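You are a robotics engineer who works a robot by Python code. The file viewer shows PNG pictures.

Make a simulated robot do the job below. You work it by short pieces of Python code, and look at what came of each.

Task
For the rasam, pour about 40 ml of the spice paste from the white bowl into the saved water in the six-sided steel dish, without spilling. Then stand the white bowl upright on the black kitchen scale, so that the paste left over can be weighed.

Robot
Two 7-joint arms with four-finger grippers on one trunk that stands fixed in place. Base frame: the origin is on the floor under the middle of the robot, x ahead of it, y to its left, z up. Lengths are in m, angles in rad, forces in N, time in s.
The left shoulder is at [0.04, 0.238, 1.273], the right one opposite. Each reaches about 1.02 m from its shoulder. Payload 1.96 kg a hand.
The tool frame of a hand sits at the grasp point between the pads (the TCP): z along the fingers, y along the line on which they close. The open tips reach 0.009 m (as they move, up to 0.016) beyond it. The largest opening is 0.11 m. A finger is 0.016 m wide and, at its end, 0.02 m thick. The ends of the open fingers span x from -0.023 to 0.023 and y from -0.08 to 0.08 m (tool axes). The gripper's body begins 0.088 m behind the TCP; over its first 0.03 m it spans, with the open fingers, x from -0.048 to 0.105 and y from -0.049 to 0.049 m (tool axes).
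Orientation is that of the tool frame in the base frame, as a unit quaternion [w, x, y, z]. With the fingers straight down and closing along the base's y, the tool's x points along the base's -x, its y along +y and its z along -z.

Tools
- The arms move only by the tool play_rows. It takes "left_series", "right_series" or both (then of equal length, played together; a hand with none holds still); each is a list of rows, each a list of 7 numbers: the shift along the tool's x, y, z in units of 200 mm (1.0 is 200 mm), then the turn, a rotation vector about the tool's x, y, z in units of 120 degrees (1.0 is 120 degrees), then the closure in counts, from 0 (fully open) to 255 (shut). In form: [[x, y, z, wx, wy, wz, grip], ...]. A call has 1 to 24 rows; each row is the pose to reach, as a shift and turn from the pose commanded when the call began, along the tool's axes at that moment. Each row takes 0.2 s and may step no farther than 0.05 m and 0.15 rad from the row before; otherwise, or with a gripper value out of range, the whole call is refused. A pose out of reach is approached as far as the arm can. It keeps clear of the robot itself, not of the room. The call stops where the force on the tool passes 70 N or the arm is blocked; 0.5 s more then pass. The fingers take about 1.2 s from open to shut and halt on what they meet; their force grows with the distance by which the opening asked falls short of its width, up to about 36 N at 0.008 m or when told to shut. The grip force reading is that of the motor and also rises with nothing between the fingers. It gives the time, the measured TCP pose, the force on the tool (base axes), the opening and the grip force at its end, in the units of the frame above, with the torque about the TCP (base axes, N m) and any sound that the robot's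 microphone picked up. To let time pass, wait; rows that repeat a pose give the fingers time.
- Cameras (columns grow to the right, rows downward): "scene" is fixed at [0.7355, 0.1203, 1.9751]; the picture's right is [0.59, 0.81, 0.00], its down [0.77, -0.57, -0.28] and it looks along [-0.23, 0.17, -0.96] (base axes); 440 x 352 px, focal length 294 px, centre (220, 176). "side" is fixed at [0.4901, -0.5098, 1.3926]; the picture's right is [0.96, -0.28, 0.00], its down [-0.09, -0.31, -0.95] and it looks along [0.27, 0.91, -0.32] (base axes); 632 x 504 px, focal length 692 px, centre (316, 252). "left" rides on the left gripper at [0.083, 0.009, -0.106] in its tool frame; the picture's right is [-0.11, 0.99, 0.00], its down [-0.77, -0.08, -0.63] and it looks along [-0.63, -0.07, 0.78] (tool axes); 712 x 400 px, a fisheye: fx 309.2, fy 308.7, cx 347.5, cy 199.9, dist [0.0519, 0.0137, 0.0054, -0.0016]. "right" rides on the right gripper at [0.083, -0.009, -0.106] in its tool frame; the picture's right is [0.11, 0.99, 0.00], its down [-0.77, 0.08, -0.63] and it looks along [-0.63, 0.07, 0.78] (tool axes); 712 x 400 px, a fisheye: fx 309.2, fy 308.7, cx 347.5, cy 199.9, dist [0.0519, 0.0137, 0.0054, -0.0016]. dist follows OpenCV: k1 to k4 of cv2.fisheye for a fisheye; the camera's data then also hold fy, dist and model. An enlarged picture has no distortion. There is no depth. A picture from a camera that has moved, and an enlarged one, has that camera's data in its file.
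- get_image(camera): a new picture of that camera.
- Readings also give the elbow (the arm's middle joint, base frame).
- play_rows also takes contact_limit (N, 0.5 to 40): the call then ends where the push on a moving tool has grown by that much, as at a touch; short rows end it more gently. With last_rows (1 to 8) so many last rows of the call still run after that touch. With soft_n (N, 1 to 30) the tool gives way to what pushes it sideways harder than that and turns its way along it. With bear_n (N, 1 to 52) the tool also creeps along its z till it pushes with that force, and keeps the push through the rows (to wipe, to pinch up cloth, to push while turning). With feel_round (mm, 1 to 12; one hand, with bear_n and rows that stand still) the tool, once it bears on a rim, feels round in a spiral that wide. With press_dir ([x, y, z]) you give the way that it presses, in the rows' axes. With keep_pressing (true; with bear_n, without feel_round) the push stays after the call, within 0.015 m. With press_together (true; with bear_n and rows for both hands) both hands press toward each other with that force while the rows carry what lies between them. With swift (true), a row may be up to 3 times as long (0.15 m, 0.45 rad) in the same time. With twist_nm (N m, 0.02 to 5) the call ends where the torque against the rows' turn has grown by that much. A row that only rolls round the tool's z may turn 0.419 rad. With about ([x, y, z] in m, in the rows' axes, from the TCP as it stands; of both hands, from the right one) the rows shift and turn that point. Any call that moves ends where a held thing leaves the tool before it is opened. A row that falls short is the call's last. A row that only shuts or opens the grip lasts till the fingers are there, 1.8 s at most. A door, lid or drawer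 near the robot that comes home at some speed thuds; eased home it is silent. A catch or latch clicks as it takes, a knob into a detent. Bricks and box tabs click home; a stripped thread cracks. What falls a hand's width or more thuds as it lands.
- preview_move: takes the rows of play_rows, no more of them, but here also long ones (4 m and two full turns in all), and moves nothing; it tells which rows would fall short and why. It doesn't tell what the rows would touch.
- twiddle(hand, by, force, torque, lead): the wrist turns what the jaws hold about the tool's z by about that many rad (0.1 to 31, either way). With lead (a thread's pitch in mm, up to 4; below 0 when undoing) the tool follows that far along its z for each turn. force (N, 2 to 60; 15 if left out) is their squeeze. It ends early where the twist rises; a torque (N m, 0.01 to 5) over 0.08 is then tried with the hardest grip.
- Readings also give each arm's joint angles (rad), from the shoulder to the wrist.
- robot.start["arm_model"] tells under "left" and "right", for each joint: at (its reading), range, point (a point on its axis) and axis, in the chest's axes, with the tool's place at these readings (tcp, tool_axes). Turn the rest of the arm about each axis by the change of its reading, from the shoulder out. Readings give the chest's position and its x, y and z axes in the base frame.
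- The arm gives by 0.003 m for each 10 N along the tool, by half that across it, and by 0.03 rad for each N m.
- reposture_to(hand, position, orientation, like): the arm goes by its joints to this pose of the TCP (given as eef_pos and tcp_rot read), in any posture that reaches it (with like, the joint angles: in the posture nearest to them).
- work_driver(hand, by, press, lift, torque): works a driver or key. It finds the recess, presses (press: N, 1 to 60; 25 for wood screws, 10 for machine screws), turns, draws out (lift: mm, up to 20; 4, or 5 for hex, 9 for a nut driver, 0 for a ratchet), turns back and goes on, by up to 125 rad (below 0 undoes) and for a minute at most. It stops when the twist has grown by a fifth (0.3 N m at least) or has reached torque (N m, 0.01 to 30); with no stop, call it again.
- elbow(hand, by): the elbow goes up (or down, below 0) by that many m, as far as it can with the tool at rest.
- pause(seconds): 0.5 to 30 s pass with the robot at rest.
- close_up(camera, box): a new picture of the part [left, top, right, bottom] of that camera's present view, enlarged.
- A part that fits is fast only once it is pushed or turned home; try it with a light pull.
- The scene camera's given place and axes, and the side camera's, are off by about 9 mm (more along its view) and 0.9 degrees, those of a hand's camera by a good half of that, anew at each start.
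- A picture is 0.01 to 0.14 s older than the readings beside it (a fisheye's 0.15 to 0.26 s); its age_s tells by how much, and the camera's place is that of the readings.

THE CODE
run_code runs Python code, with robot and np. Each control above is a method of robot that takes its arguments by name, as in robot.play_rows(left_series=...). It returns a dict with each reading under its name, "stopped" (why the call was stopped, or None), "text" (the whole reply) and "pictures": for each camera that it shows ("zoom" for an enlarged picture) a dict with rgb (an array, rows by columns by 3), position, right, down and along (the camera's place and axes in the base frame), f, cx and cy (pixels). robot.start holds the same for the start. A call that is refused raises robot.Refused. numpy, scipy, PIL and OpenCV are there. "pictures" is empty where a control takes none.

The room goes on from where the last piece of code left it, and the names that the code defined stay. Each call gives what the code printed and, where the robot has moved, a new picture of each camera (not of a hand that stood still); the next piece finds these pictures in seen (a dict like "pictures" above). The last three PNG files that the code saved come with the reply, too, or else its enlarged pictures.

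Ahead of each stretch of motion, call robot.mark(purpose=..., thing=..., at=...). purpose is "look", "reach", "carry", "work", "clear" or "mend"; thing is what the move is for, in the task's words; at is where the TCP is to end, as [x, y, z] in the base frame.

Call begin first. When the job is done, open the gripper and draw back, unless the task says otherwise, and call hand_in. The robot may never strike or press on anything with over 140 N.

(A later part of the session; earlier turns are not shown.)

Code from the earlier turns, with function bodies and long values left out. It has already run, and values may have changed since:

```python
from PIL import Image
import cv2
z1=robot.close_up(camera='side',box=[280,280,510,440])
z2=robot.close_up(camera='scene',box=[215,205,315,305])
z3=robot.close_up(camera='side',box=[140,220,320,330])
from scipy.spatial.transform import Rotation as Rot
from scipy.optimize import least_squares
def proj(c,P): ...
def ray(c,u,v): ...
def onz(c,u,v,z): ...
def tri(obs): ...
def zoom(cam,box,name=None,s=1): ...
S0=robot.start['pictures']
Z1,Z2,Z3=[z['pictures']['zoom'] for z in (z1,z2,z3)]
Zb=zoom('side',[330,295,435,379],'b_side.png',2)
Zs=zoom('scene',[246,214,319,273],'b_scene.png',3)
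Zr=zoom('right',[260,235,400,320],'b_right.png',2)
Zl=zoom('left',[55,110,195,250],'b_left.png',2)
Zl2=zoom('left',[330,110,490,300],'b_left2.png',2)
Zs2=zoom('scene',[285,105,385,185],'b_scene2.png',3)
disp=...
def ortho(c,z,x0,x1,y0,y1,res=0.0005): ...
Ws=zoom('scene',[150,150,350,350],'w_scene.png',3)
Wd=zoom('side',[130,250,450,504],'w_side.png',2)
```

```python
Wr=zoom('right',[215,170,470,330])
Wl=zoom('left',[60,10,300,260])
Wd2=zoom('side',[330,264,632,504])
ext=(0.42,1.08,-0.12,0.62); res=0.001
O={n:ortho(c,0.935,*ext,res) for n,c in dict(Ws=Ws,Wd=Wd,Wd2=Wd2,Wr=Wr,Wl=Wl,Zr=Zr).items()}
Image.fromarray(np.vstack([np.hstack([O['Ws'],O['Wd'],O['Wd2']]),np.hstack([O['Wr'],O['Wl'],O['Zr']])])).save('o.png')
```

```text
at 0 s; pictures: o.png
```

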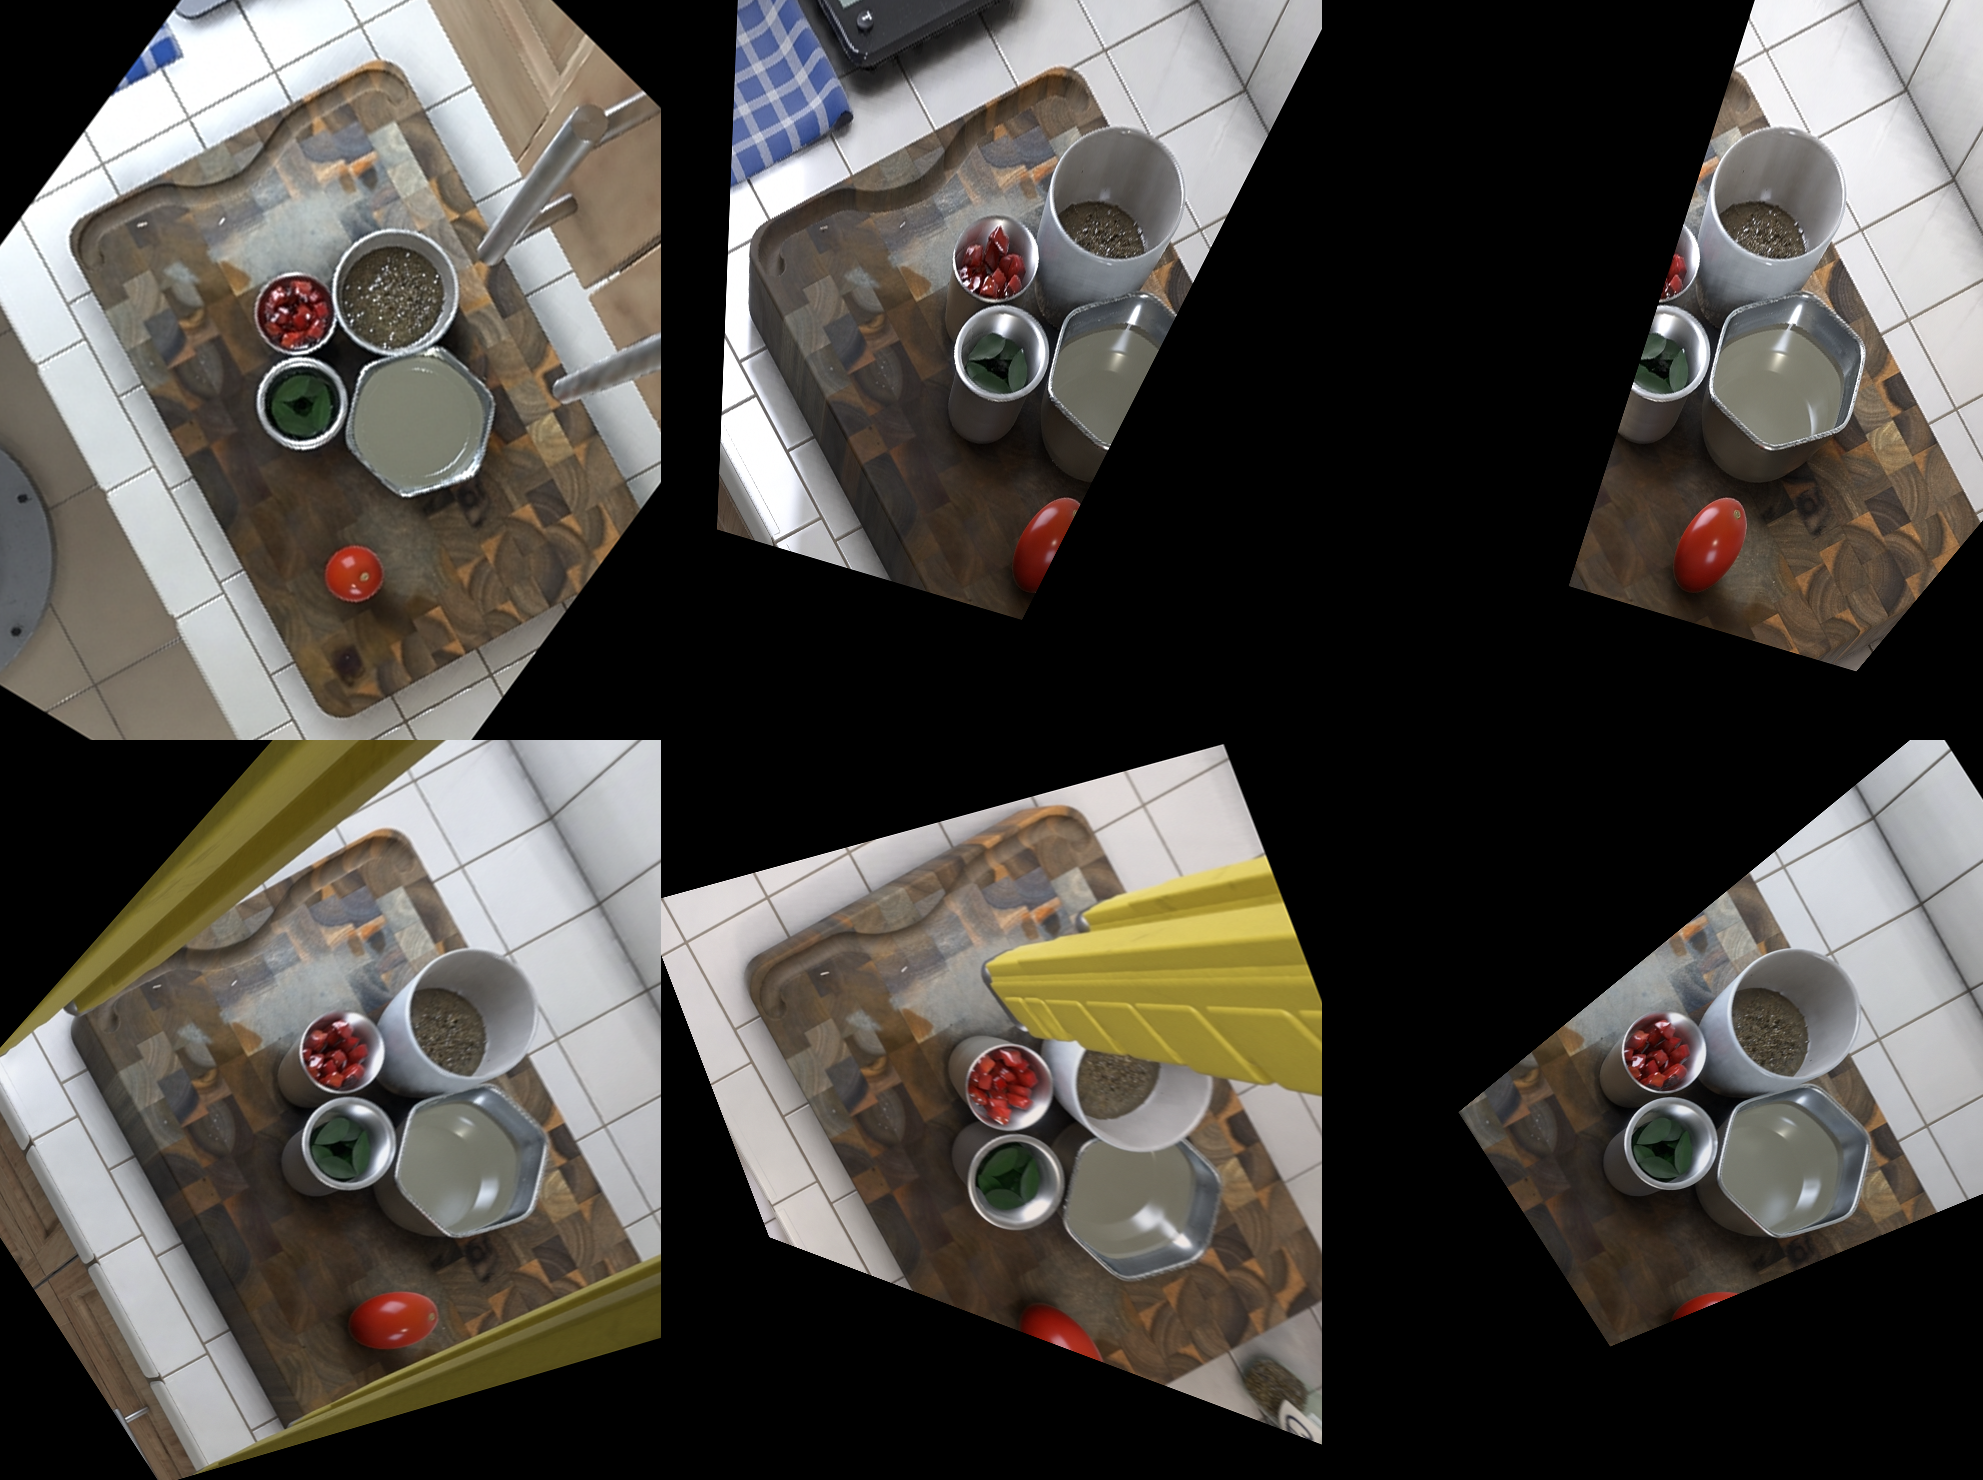

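```python
def hp(im):
    g=np.log(cv2.cvtColor(im,cv2.COLOR_RGB2GRAY).astype(np.float32)+10)
    return cv2.GaussianBlur(g,(0,0),1.0)-cv2.GaussianBlur(g,(0,0),6)
def o2w(i,j,z,ext=ext,res=res): return np.array([ext[0]+i*res,ext[3]-j*res,z])
def match(A,B,i,j,h=20,s=40):
    if min(i,j)<h+s or i>A.shape[1]-h-s-1 or j>A.shape[0]-h-s-1: return None
    r=cv2.matchTemplate(B[j-h-s:j+h+s+1,i-h-s:i+h+s+1],A[j-h:j+h+1,i-h:i+h+1],cv2.TM_CCOEFF_NORMED)
    _,m,_,(a,b)=cv2.minMaxLoc(r)
    if m<0.6 or a in(0,2*s) or b in (0,2*s): return None
    da=0.5*(r[b,a-1]-r[b,a+1])/(r[b,a-1]-2*r[b,a]+r[b,a+1]);db=0.5*(r[b-1,a]-r[b+1,a])/(r[b-1,a]-2*r[b,a]+r[b+1,a])
    return i+a+da-s,j+b+db-s,m
mask=np.zeros(O['Ws'].shape[:2],np.uint8)
cv2.fillPoly(mask,[np.array([[110,225],[240,200],[370,100],[600,560],[340,700],[100,280]])],1)
for c,r in (((295,313),45),((302,403),52),((396,292),68),((420,420),82),((355,573),35)): cv2.circle(mask,c,r,0,-1)
mask=cv2.erode(mask,np.ones((37,37),np.uint8))
H={n:hp(o) for n,o in O.items()}
W=dict(Ws=(Ws,'scene'),Wd=(Wd,'side'),Wd2=(Wd2,'side'),Wr=(Wr,'right'),Wl=(Wl,'left'))
tracks=[]
for j in range(0,740,18):
  for i in range(0,660,18):
    if not mask[j,i]: continue
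    ob=[('scene',Ws,*proj(Ws,o2w(i,j,0.935))[0])]
    for n in ('Wd','Wd2','Wr','Wl'):
        m=match(H['Ws'],H[n],i,j)
        if m: ob.append((W[n][1],W[n][0],*proj(W[n][0],o2w(m[0],m[1],0.935))[0]))
    if len(ob)>=3: tracks.append(('board',ob))
print(len(tracks))
for k,o in disp.items(): tracks.append(('scale',[(n,*x) for n,x in zip(('left','scene','side'),o)]))
# tile crossings
tracks.append(('counter',[('scene',Zs2,297/3,988/3),('scene',Ws,962/3,157/3)]))
tracks.append(('counter',[('scene',Ws,1096/3,218/3),('left',Zl2,59/2,806/2)]))
tracks.append(('counter',[('side',Wd,846/2,164/2),('left',Zl2,122/2,1052/2)]))
tracks.append(('counter',[('side',Wd,692/2,107/2),('left',Zl2,483/2,1020/2)]))
for t in tracks[-3:]: print(tri([o[1:] for o in t[1]]))
print(onz(Wd,846/2,164/2,.9),onz(Wd,692/2,107/2,.9),onz(Wd,553/2,56/2,.9),onz(Zl2,122/2,1052/2,.9),onz(Zl2,483/2,1020/2,.9),onz(Zl2,853/2,986/2,.9))
```

```text
118
(array([0.7811, 0.6003, 0.9238]), [np.float64(0.0002470505071846922), np.float64(0.0002470505071846563)])
(array([0.8923, 0.655 , 0.8998]), [np.float64(0.0006512582198002833), np.float64(0.0006512582198002518)])
(array([0.8419, 0.7529, 0.8987]), [np.float64(9.082380391226157e-05), np.float64(9.082380391209254e-05)])
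[0.8913 0.6533 0.9   ] [0.841  0.7497 0.9   ] [0.7904 0.8458 0.9   ] [0.8931 0.6552 0.9   ] [0.8404 0.7521 0.9   ] [0.7876 0.8485 0.9   ]
at 0 s; pictures: none, as the robot has not moved
```

```python
cams=['scene','side','left','right']
def corr(c,p):
    # p: translation (3) and rotation (3) in the camera's own axes
    M=np.stack([c['right'],c['down'],c['along']],1); u,_,vt=np.linalg.svd(M); M=u@vt
    d=dict(c); d['position']=c['position']+M@p[:3]; M=M@Rot.from_rotvec(p[3:]).as_matrix()
    d['right'],d['down'],d['along']=M.T; return d
planes=['board','scale','counter']
def resid(x,tracks=tracks):
    r=[];cache={}
    for pl,ob in tracks:
        z=x[24+planes.index(pl)];Ps=[]
        for n,c,u,v in ob:
            if id(c) not in cache: cache[id(c)]=corr(c,x[6*cams.index(n):6*cams.index(n)+6])
            Ps.append(onz(cache[id(c)],u,v,z)[:2])
        Ps=np.array(Ps); r+=list(((Ps-Ps.mean(0))/0.0004).ravel())
    for i,n in enumerate(cams):
        s=1 if i<2 else 0.55
        r+=list(x[6*i:6*i+3]/(s*np.array([0.005,0.005,0.009]))*0.5)+list(x[6*i+3:6*i+6]/(s*0.009)*0.5)
    return np.array(r)
x0=np.r_[np.zeros(24),0.935,0.92,0.9]
sol=least_squares(resid,x0,loss='soft_l1',x_scale=0.01)
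X=sol.x;print(X[:24].reshape(4,6),X[24:],np.median(abs(sol.fun)),np.percentile(abs(sol.fun),95))
CP={n:X[6*i:6*i+6] for i,n in enumerate(cams)}
def C(c,n): return corr(c,CP[n])
print('base centre px (x3)',proj(C(S0['scene'],'scene'),[0,0,0.02])*3, proj(S0['scene'],[0,0,0.02])*3)
Zbase=zoom('scene',[95,135,185,225],'base.png',3)
Zf=zoom('side',[60,85,170,165],'fing.png',2)
Zf2=zoom('scene',[40,115,130,200],'fing2.png',3)
```

```text
[[-0.0988  0.0355  0.6604 -0.     -0.      0.    ]
 [-0.1191 -0.1431  0.6179  0.     -0.      0.    ]
 [-0.405  -0.0036 -0.0041  0.     -0.     -0.    ]
 [ 0.0059  0.213   0.2324 -0.      0.     -0.    ]] [1.33   1.33   1.3299] 0.003137040240283606 0.04075225430288237
base centre px (x3) [[379.3916 534.6956]] [[427.921 547.979]]
at 0 s; pictures: base.png, fing.png, fing2.png
```

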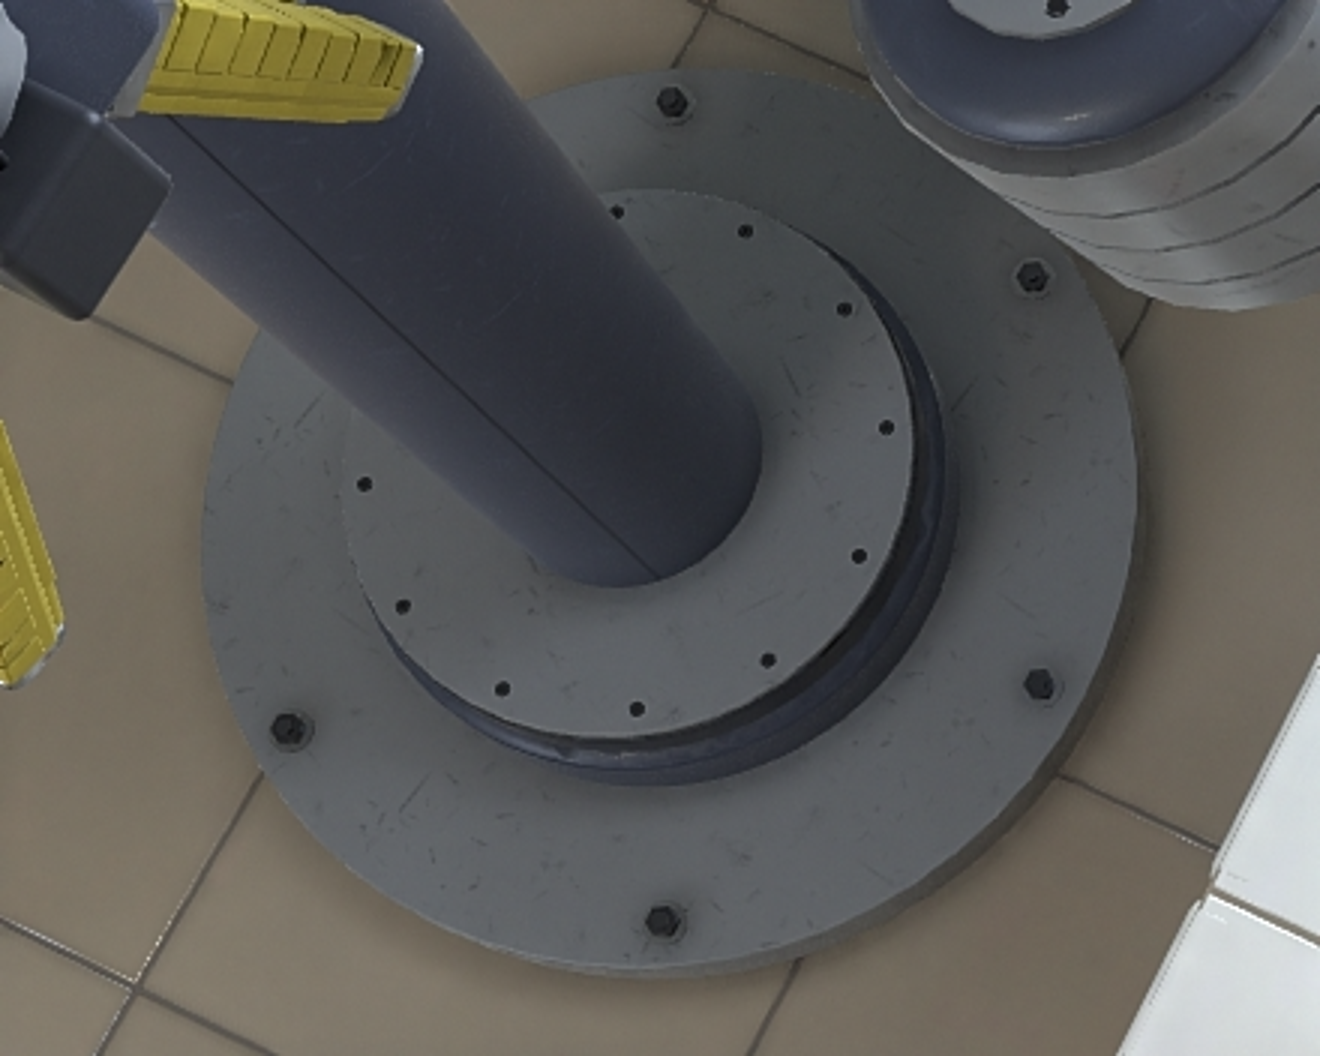

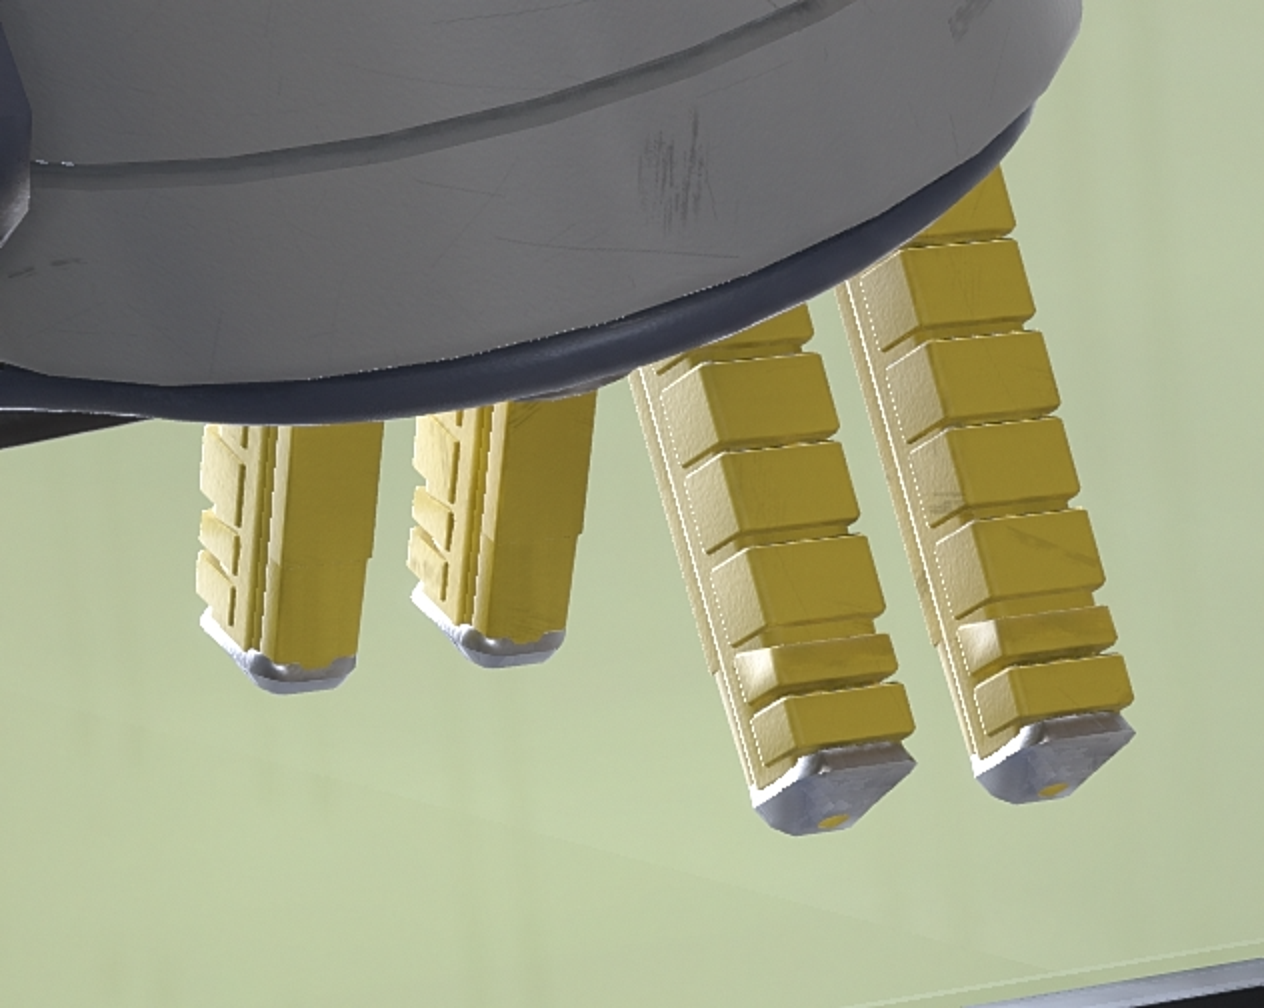

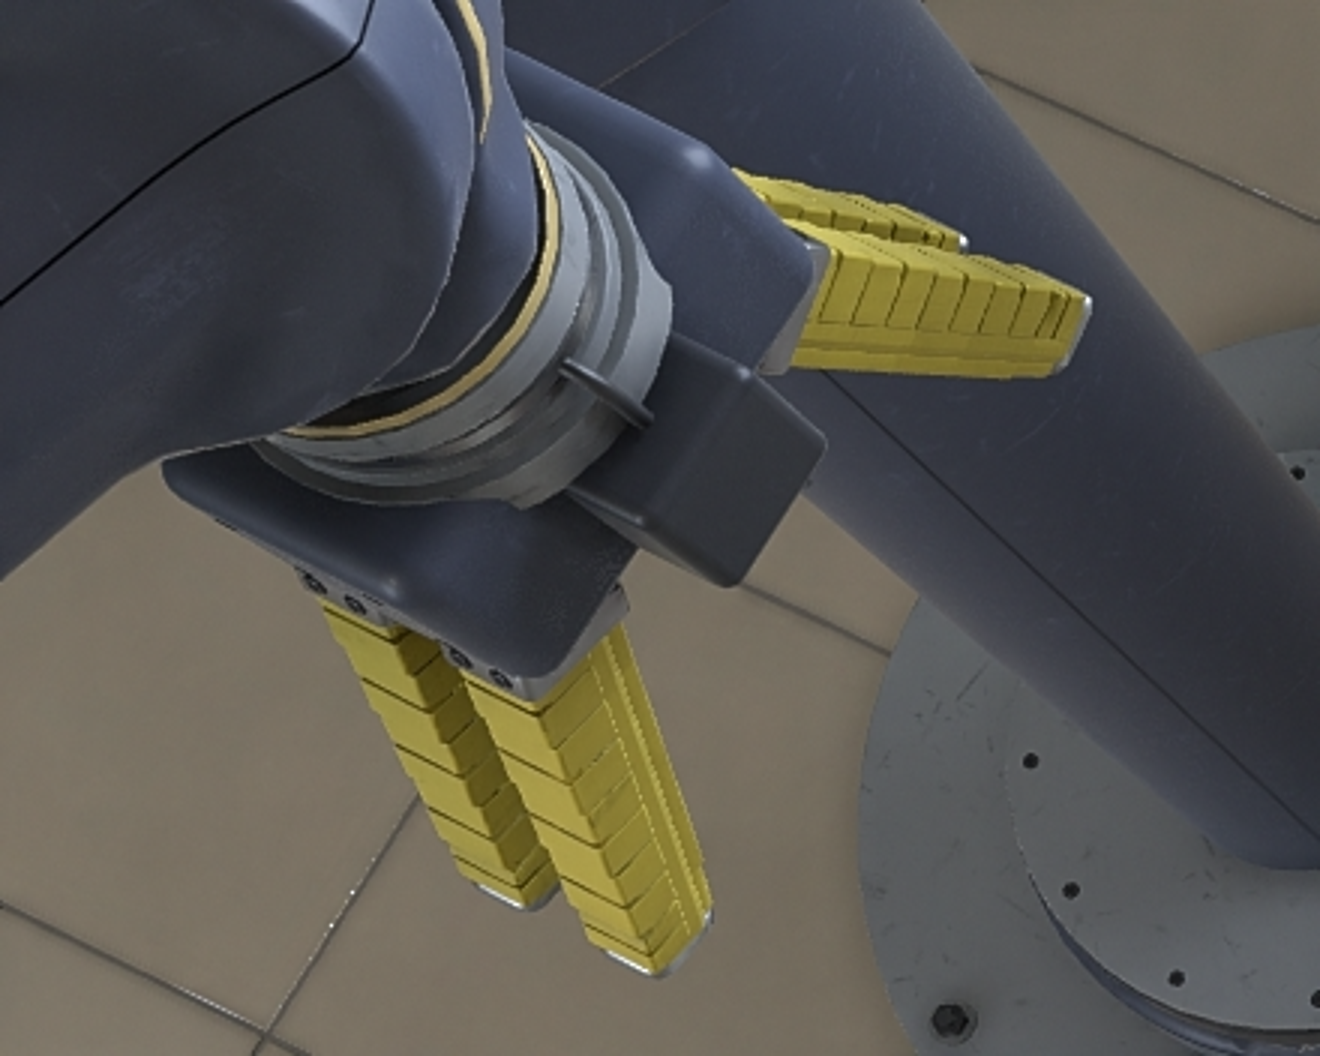

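```python
def qR(q): return Rot.from_quat([q[1],q[2],q[3],q[0]]).as_matrix()
RL=qR(robot.start['left_tcp_rot']);PL=np.array(robot.start['left_eef_pos'])
RR=qR(robot.start['right_tcp_rot']);PR=np.array(robot.start['right_eef_pos'])
anch=[('scene',Zbase,np.array([0,0,0.045]),666.7/3,498.7/3,0.005),
 ('side',Zf,PL+RL@[0.015,0.056,0.008],308/2,684/2,0.002),('side',Zf,PL+RL@[-0.015,0.056,0.008],520/2,658/2,0.002),
 ('side',Zf,PL+RL@[0.015,-0.056,0.008],808/2,828/2,0.002),('side',Zf,PL+RL@[-0.015,-0.056,0.008],1030/2,797/2,0.002),
 ('scene',Zf2,PR+RR@[-0.023,0.055,0.006],1058/3,374/3,0.002),('scene',Zf2,PR+RR@[-0.023,-0.055,0.006],713/3,917/3,0.002)]
for n,c,P,u,v,s in anch: print(proj(c,P),u,v)
def resid(x,tracks):
    r=[];cache={}
    def cc(c,n):
        if id(c) not in cache: cache[id(c)]=corr(c,x[6*cams.index(n):6*cams.index(n)+6])
        return cache[id(c)]
    sc=(cc(Ws,'scene')['position'][2]-x[24])/1.04
    for pl,ob in tracks:
        z=x[24+planes.index(pl)]
        Ps=np.array([onz(cc(c,n),u,v,z)[:2] for n,c,u,v in ob]); e=((Ps-Ps.mean(0))/0.0004/sc).ravel()
        r+=list(np.sign(e)*np.sqrt(np.log1p(e*e)))
    for n,c,P,u,v,s in anch:
        k=cc(c,n); r+=list((proj(k,P)[0]-[u,v])/k['f']*np.linalg.norm(P-k['position'])/s)
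    for i,n in enumerate(cams):
        s=1 if i<2 else 0.55
        r+=list(x[6*i:6*i+3]/(s*np.array([0.005,0.005,0.009])))+list(x[6*i+3:6*i+6]/(s*0.009))
    return np.array(r)
def lin(x,tracks):
    r=resid(x,tracks);return r
# first pass without the robust term
import types
def resid0(x):
    r=resid(x,tracks);n=len(r)-24-2*len(anch); r[:n]=np.sign(r[:n])*np.sqrt(np.expm1(r[:n]**2))*0.1; return r
s0=least_squares(resid0,x0,x_scale=0.01)
sol=least_squares(resid,s0.x,x_scale=0.01,args=(tracks,))
X=sol.x;print(X[:24].reshape(4,6),X[24:],np.median(abs(sol.fun)),np.percentile(abs(sol.fun),95));print(sol.fun[-38-36:])
CP={n:X[6*i:6*i+6] for i,n in enumerate(cams)}
print(np.sqrt(np.diag(np.linalg.inv(sol.jac.T@sol.jac)))[24:])
```

```text
[[226.6492 182.7495]] 222.23333333333335 166.23333333333332
[[149.3897 360.391 ]] 154.0 342.0
[[255.4734 346.9582]] 260.0 329.0
[[363.2465 418.9591]] 404.0 414.0
[[473.3561 403.3075]] 515.0 398.5
[[343.2892 163.2202]] 352.6666666666667 124.66666666666667
[[244.8048 317.3126]] 237.66666666666666 305.6666666666667
[[-0.0075  0.0063  0.0089 -0.0112  0.0055 -0.0015]
 [-0.0002 -0.001   0.003  -0.0028 -0.0054 -0.003 ]
 [-0.0023 -0.0049  0.0002  0.0053 -0.01    0.0008]
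 [ 0.0027  0.0025 -0.0056 -0.0029  0.0032  0.0019]] [0.9384 0.9218 0.903 ] 0.2545415722423679 2.650350825414205
[-0.4471 -0.203  -0.8913  0.1546 -0.2912 -0.1849  1.0412  0.031   0.0128 -0.3099 -0.0501  0.2053  0.0374  0.1097 -0.1347  0.3106  0.106  -0.5109  0.029
  0.225   1.023   0.6473 -1.023  -0.6473  0.7759  0.0386 -0.7759 -0.0386 -0.8373  0.7057  0.8373 -0.7057  0.4806 -0.339  -0.4806  0.339   0.2243 -0.1271
  2.4315  0.8431  2.4809  0.815  -2.3913 -0.8316 -2.5195 -0.8424 -3.328   4.1238  1.7449 -4.0601 -1.4966  1.2661  0.9844 -1.2489  0.6126 -0.1637 -0.0472
 -0.2038  0.3362 -0.3122 -0.5972 -0.3309 -0.85   -1.7863  0.0483  1.0802 -2.0101  0.1651  0.9696  0.9038 -1.1215 -0.5906  0.6534  0.3926]
[0.0019 0.002  0.0021]
at 0 s; pictures: none, as the robot has not moved
```

```python
hw=0.066
anch=[('scene',Zbase,np.array([0,0,0.045]),666.7/3,498.7/3,0.005),
 ('side',Zf,PL+RL@[0.015,hw,0.006],308/2,684/2,0.003),('side',Zf,PL+RL@[-0.015,hw,0.006],520/2,658/2,0.003),
 ('side',Zf,PL+RL@[0.015,-hw,0.006],808/2,828/2,0.003),('side',Zf,PL+RL@[-0.015,-hw,0.006],1030/2,797/2,0.003),
 ('scene',Zf2,PR+RR@[-0.023,hw-.002,0.003],1058/3,374/3,0.003),('scene',Zf2,PR+RR@[-0.023,-hw+.002,0.003],713/3,917/3,0.003)]
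sol=least_squares(resid,X,x_scale=0.01,args=(tracks,))
X=sol.x;print(X[:24].reshape(4,6),X[24:]);print(sol.fun[-38:])
CP={n:X[6*i:6*i+6] for i,n in enumerate(cams)}
cZb,cZs,cZr,cZl=C(Zb,'side'),C(Zs,'scene'),C(Zr,'right'),C(Zl,'left')
def fitcircle(obs,x0):
    def f(x): return np.array([np.linalg.norm(onz(c,u/s,v/s,x[2])[:2]-x[:2])-x[3] for c,s,pts in obs for u,v in pts])
    r=least_squares(f,x0,x_scale=.01);print(r.x,'rms',r.fun.std());return r.x
rim=fitcircle([(cZb,2,[(108,330),(130,266),(220,189),(390,137),(570,123),(720,129),(1110,283),(1141,365)]),
 (cZs,3,[(326,520),(640,200),(982,560),(670,873),(440,268),(370,355),(855,284),(810,842)]),
 (cZr,2,[(655,945),(1153,940),(900,1083),(1113,1022),(677,1005)]),
 (cZl,2,[(789,925),(865,1065),(1100,1170)])],[.82,.31,.99,.06])
paste=fitcircle([(cZb,2,[(245,442),(400,380),(480,365),(590,359),(750,375),(995,477)]),
 (cZs,3,[(610,270),(889,540),(450,326),(800,349),(860,680),(640,808),(865,440)]),
 (cZr,2,[(708,882),(900,966),(1098,878),(780,942),(1040,935)]),
 (cZl,2,[(903,875),(980,1000),(1090,1058),(930,943)])],[.82,.31,.97,.05])
green=fitcircle([(C(Z2,'scene'),1,[(87,127),(179,127),(133,80),(133,174)]),(cZr,2,[(526,525),(932,525),(730,659),(730,397)]),(cZl,2,[(321,435),(795,620),(680,712),(420,349)])],[.72,.2,.98,.04])
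red=fitcircle([(cZs,3,[(40,175),(455,190),(255,392),(100,335)]),(cZr,2,[(897,650),(1248,645),(1075,757),(1070,540)]),(cZl,2,[(805,575),(1195,700),(1090,785),(910,481)])],[.72,.3,.98,.04])
```

```text
[[-0.0047  0.0063  0.0008 -0.0111  0.0044 -0.0025]
 [ 0.0028 -0.002  -0.0024 -0.0029 -0.0066 -0.0034]
 [ 0.001  -0.0032 -0.0008  0.0052 -0.0092 -0.0002]
 [ 0.0019  0.0029 -0.0085 -0.0029  0.0039  0.001 ]] [0.9371 0.9203 0.9013]
[ 0.5904 -0.2004  0.0444  0.0175 -0.0185  0.0176  0.0287 -0.1852 -0.042  -0.1958 -0.4983 -0.0854 -0.5013 -0.3382 -0.9375  1.2615  0.0857 -1.2313  0.4856
 -0.279   0.5522 -0.4052 -0.262  -0.3177 -0.7361 -0.3753  0.3585 -1.1553 -0.1653  1.0441 -1.8526 -0.0502  0.6983  1.0416 -1.7157 -0.5876  0.7803  0.1919]
[0.8239 0.3066 0.9927 0.0595] rms 0.0004695445936731585
[0.8239 0.3065 0.9656 0.0496] rms 0.0004008444137670305
[0.736  0.2038 0.9716 0.0437] rms 0.00021175743576859707
[0.7299 0.2901 0.9715 0.0396] rms 0.00043964751906731364
at 0 s; pictures: none, as the robot has not moved
```

```python
Zd=zoom('side',[374,330,500,430],'d_side.png',2)
Zds=zoom('scene',[222,243,295,302],'d_scene.png',3)
def circ(c,r,z,n=120):
    a=np.linspace(0,2*np.pi,n);return np.stack([c[0]+r*np.cos(a),c[1]+r*np.sin(a),np.full(n,z)],1)
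def overlay(c,curves,name,s=2,cols=None):
    im=cv2.resize(c['rgb'],None,fx=s,fy=s,interpolation=cv2.INTER_CUBIC)
    for i,P in enumerate(curves):
        uv=proj(c,P)*s-0.5
        col=cols[i] if cols else [(255,0,0),(0,255,0),(0,120,255),(255,255,0),(255,0,255),(0,255,255)][i%6]
        cv2.polylines(im,[np.round(uv*16).astype(np.int32)],False,col,1,cv2.LINE_AA,4)
    if name: Image.fromarray(im).save(name)
    return im
B=rim[:2]
overlay(cZb,[circ(B,.0595,.993),circ(B,.0496,.9656),circ(B,.056,.97),circ(B,.052,.96),circ(B,.045,.95),circ(B,.03,.937)],'ov.png');
```

```text
at 0 s; pictures: d_side.png, d_scene.png, ov.png
```

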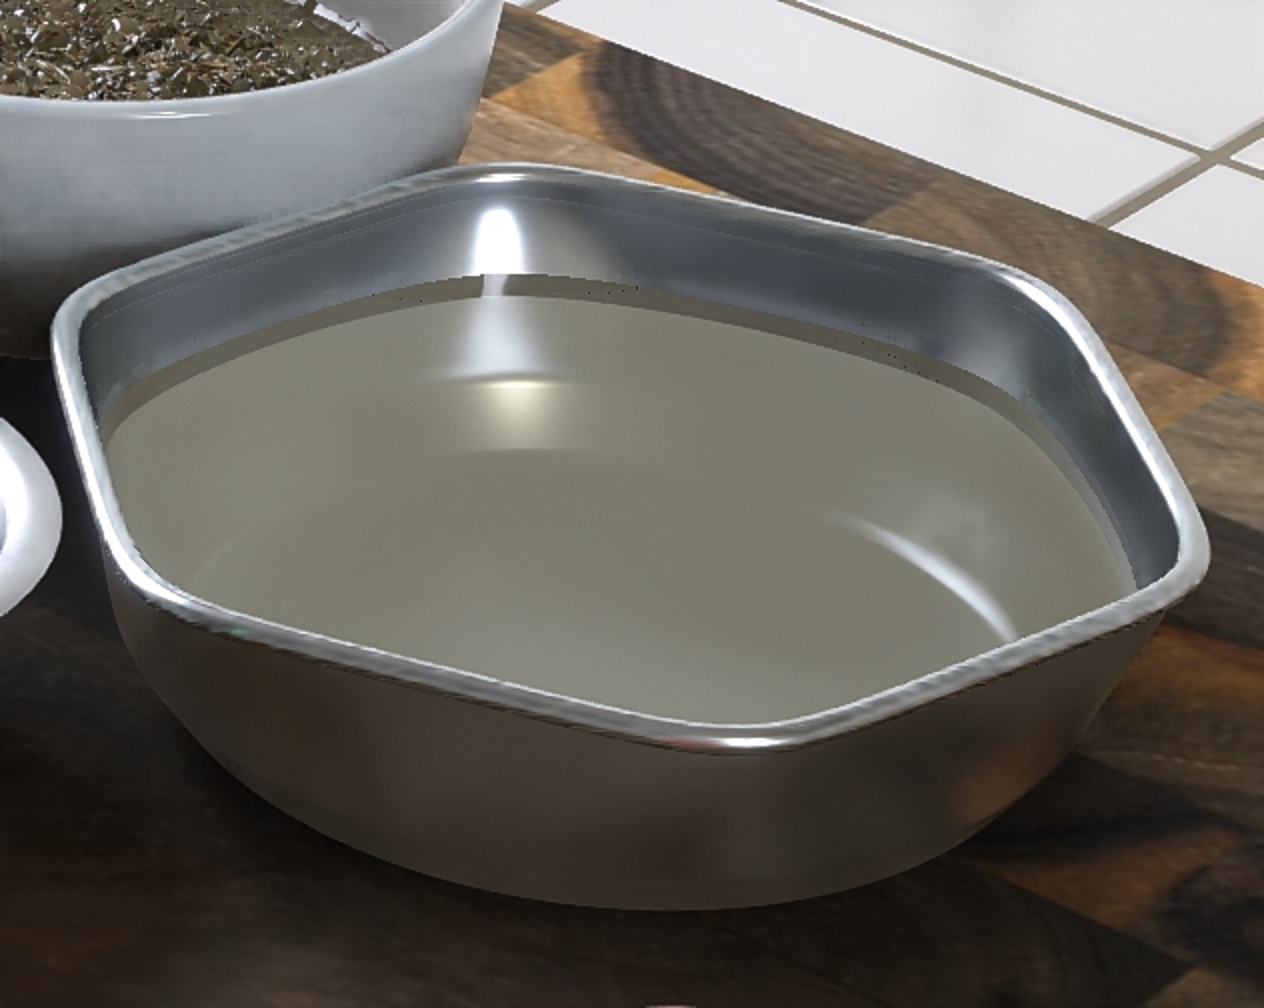

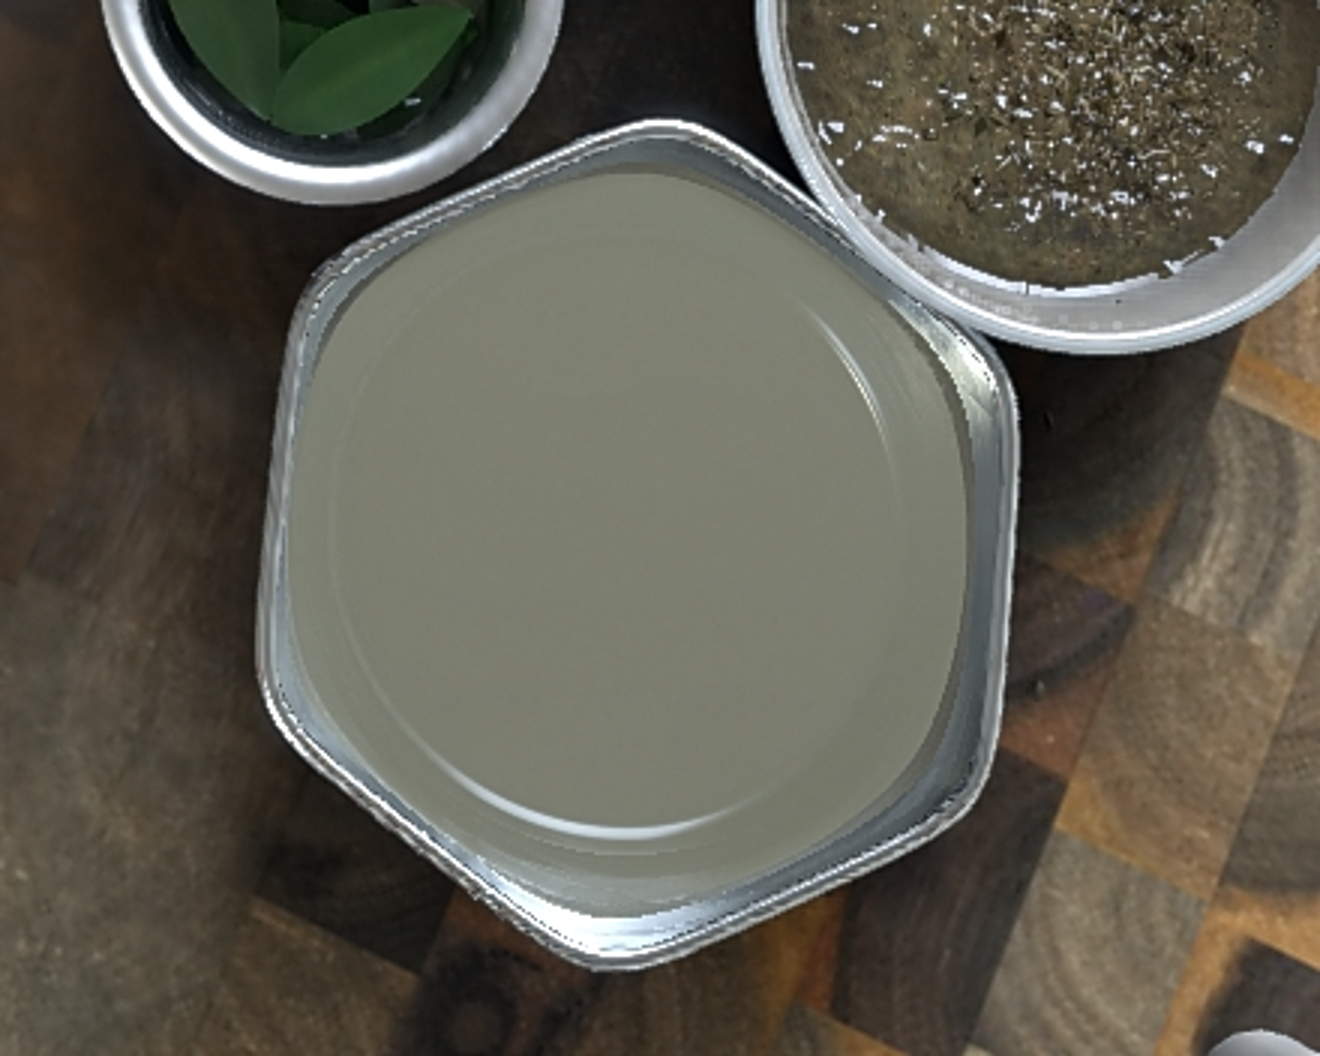

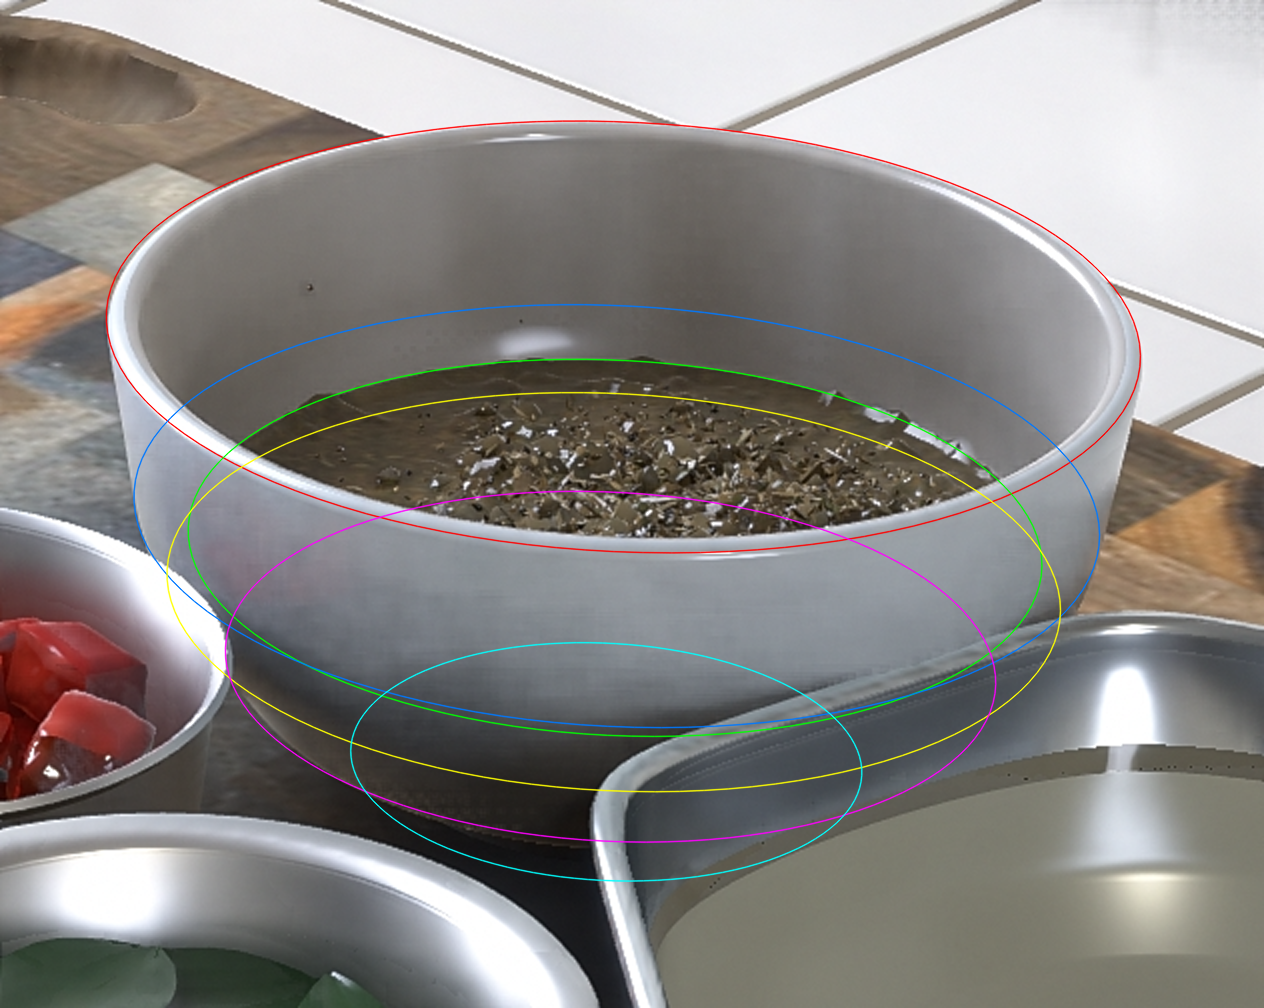

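```python
cZd,cZds=C(Zd,'side'),C(Zds,'scene')
hexc=[]
for a,b in zip([(62,320),(510,172),(1040,285),(1195,565),(745,738),(130,570)],[(668,128),(1000,375),(975,795),(612,958),(270,695),(315,285)]):
    P,e=tri([(cZd,a[0]/2,a[1]/2),(cZds,b[0]/3,b[1]/3)]);hexc.append(P);print(P,np.round(e,4))
hexc=np.array(hexc);D=hexc.mean(0);print('dish',D,np.linalg.norm(hexc-D,axis=1))
cs2=C(Zs2,'scene')
U=np.array([np.cos(np.radians(27)),np.sin(np.radians(27)),0]);V=np.array([-U[1],U[0],0])
for n,p in dict(front=(305,405),back=(1025,700),win=(760,310),near=(560,800),T=(322,590),d1=(461,362),d2=(389,537)).items():
    P=onz(cs2,p[0]/3,p[1]/3,0.9203);print(n,P,P@U,P@V)
P=onz(cs2,665/3,73/3,.9013);print('side wall v',P@V)
P=onz(C(Zl2,'left'),507/2,1247/2,.9013);print('back wall u',P@U)
Z=np.array([0,0,1.])
def hd(a): a=np.radians(a);return np.array([np.cos(a),np.sin(a),0])
def gripR(az,lean):
    l=np.radians(lean);o=hd(az)
    z=-Z*np.cos(l)-o*np.sin(l);y=o*np.cos(l)-Z*np.sin(l)
    return np.stack([np.cross(y,z),y,z],1)
cmd=dict(P=PL.copy(),R=RL.copy(),g=0)
def rows(poses):
    return [list(cmd['R'].T@(P-cmd['P'])/0.2)+list(Rot.from_matrix(cmd['R'].T@R).as_rotvec()/np.radians(120))+[float(g)] for P,R,g in poses]
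B0=np.array([*B,0.993]);AZ=120
Rg=gripR(AZ,10);Pg=B0+hd(AZ)*0.054-Z*0.007
def pourpose(tilt,lipaz,rel,lip):
    Rb=Rot.from_rotvec(np.cross(Z,hd(lipaz))*np.radians(tilt)).as_matrix()@Rot.from_rotvec(Z*np.radians(lipaz-AZ-rel)).as_matrix()
    L0=B0+hd(AZ+rel)*0.058
    return lip+Rb@(Pg-L0),Rb@Rg
lip=np.array([D[0],D[1],1.01])
for la in (190,205,220):
    path=[(Pg-Rg[:,2]*0.07,Rg,180),(Pg,Rg,180),(Pg+Z*.06,Rg,255),(*pourpose(30,la,110,lip+Z*.015),255),(*pourpose(50,la,110,lip),255),(*pourpose(75,la,110,lip),255)]
    print(la,[np.round(np.linalg.norm(P-R[:,2]*.228-[.04,.238,1.273]),3) for P,R,g in path])
    print(robot.preview_move(left_series=rows(path))['text'])
```

```text
[0.7959 0.2358 0.9715] [0.0006 0.0006]
[0.8671 0.257  0.9727] [0.0006 0.0006]
[0.9199 0.2078 0.9728] [0.0003 0.0003]
[0.903  0.1387 0.9723] [0.0004 0.0004]
[0.8321 0.1163 0.9734] [0.0006 0.0006]
[0.7785 0.1664 0.976 ] [0.0015 0.0015]
dish [0.8494 0.187  0.9731] [0.0724 0.0721 0.0735 0.0721 0.0728 0.0739]
front [0.5746 0.6623 0.9203] 0.8126204600780194 0.32923137522156115
back [0.7663 0.7695 0.9203] 1.0320843384621405 0.3377430687021352
win [0.6311 0.791  0.9203] 0.9214117384276643 0.41828982187400326
near [0.7098 0.6412 0.9203] 0.9235037465858298 0.24909835929630417
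T [0.6213 0.6283 0.9203] 0.8388489907279502 0.27772006264755517
d1 [0.5914 0.7084 0.9203] 0.8485072207357686 0.36271550827850774
d2 [0.6204 0.6548 0.9203] 0.8500742988843161 0.30177648411097524
side wall v 0.49144141901945415
back wall u 1.1902797250728583
190 [np.float64(0.748), np.float64(0.755), np.float64(0.752), np.float64(0.765), np.float64(0.689), np.float64(0.622)]
every row is in reach
205 [np.float64(0.748), np.float64(0.755), np.float64(0.752), np.float64(0.745), np.float64(0.676), np.float64(0.617)]
every row is in reach
220 [np.float64(0.748), np.float64(0.755), np.float64(0.752), np.float64(0.729), np.float64(0.674), np.float64(0.63)]
every row is in reach
at 0 s; pictures: scene, side
```

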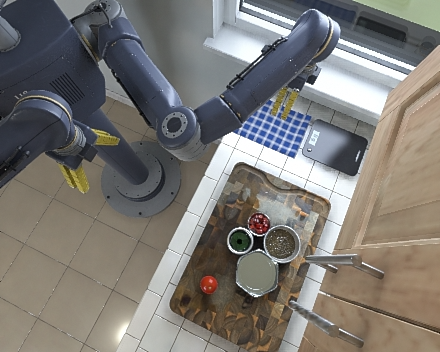

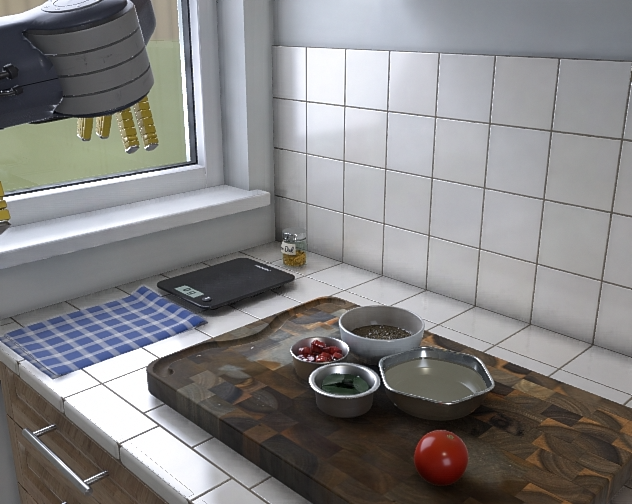

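```python
WB=[384,335,489,419]
Zw0=zoom('side',WB)
def sm(t): return t*t*(3-2*t)
def slerp(Ra,Rb,s): return Ra@Rot.from_rotvec(Rot.from_matrix(Ra.T@Rb).as_rotvec()*s).as_matrix()
log=[]
def play(poses,**kw):
    r=robot.play_rows(left_series=rows(poses),**kw)
    if r['stopped'] is None: cmd.update(P=np.array(poses[-1][0]),R=poses[-1][1],g=poses[-1][2])
    else: cmd.update(P=np.array(r['left_eef_pos']),R=qR(r['left_tcp_rot']))
    log.append(r)
    print('\n'.join(l for l in r['text'].split('\n') if not l.startswith(('right','chest'))))
    print('err',np.array(r['left_eef_pos'])-poses[-1][0],np.degrees(Rot.from_matrix(qR(r['left_tcp_rot'])@poses[-1][1].T).as_rotvec()))
    return r
def bez(pts,s):
    pts=[np.array(p,float) for p in pts]
    while len(pts)>1: pts=[a*(1-s)+b*s for a,b in zip(pts[:-1],pts[1:])]
    return pts[0]
Ppre=Pg-Rg[:,2]*0.05
n=14
mid=(PL+Ppre)/2; mid[2]=1.10
path=[(bez([PL,mid,Ppre],sm(i/n)),slerp(RL,Rg,sm(i/n)),round(185*min(1,i/10))) for i in range(1,n+1)]
print(robot.preview_move(left_series=rows(path))['text'])
robot.mark(purpose='reach',thing='white bowl',at=[float(a) for a in Pg])
r=play(path)
```

```text
every row is in reach
time: 3.2
left_eef_pos: [0.7947, 0.3607, 1.0347]
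left_tcp_rot: [0.021, -0.257, 0.962, -0.086]
left_ft_force: [-0.3, -0.3, 0.4]
left_wrist_torque: [-0.03, -0.01, -0.02]
left_grip_width: 0.0318
left_finger_force: 3.8
left_joint angles: [1.335, -0.063, 0.909, 0.803, 1.527, 2.334, 2.278]
left_elbow: [0.4767, 0.2354, 1.1879]
left joints allow a turn about the tool's z of: [5.236, -0.698]
err [ 0.0021 -0.0002 -0.0005] [-0.2464  0.1095 -0.1043]
at 3 s; pictures: scene, left, side, 025_zoom.png
```

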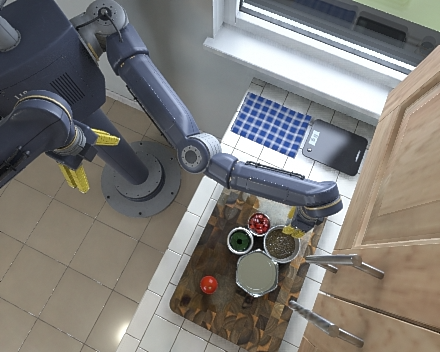

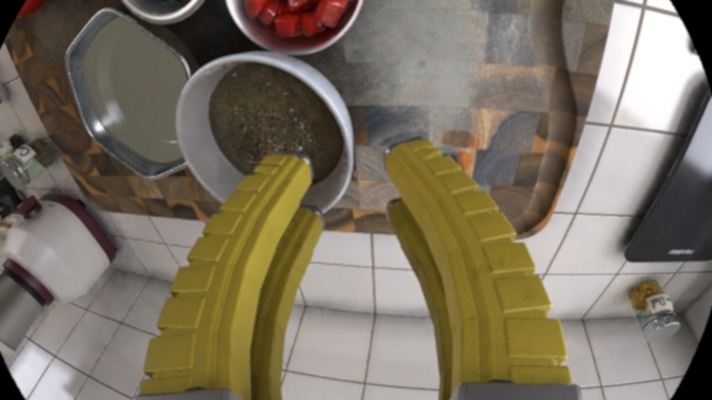

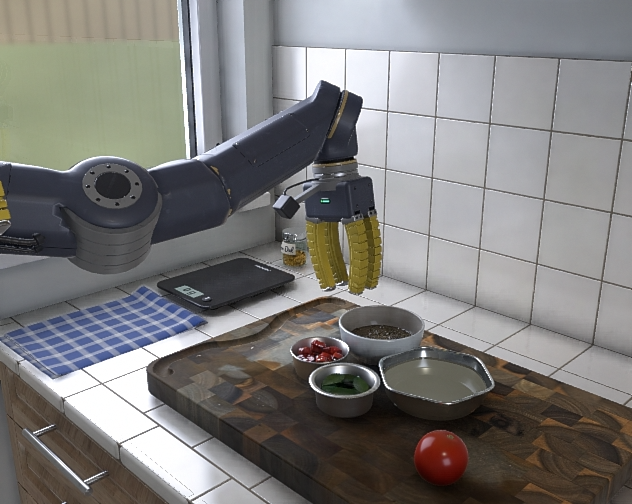

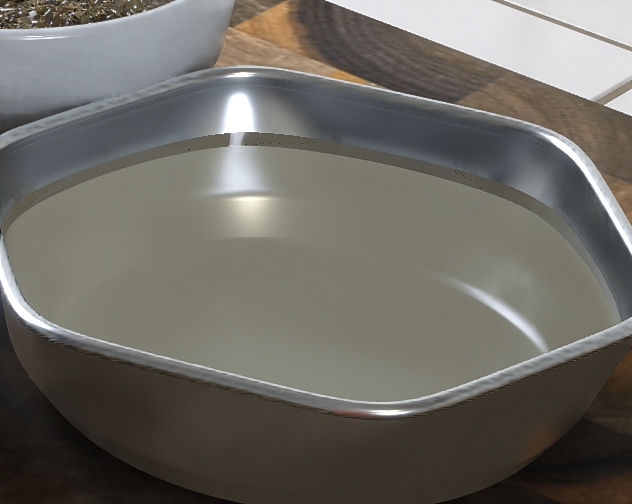

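```python
Zp=zoom('left',[150,30,450,250]); cZp=C(Zp,'left')
Pm=np.array(r['left_eef_pos']);Rm=qR(r['left_tcp_rot'])
ax=[np.array([Pm,Pm+Rm[:,2]*.065]),np.array([Pm+Rm@[.023,.016,.015],Pm+Rm@[-.023,.016,.015],Pm+Rm@[-.023,-.016,.015],Pm+Rm@[.023,-.016,.015],Pm+Rm@[.023,.016,.015]])]
overlay(cZp,[circ(B,.0595,.993),circ(B,.0496,.9656)]+ax,'p_left.png')
Zq=zoom('side',[290,220,450,370]);cZq=C(Zq,'side')
overlay(cZq,[circ(B,.0595,.993),circ(B,.0496,.9656)]+ax,'p_side.png')
Zp2=zoom('left',[55,0,230,190],'p_left2.png',2)
```

```text
at 3 s; pictures: p_left.png, p_side.png, p_left2.png
```

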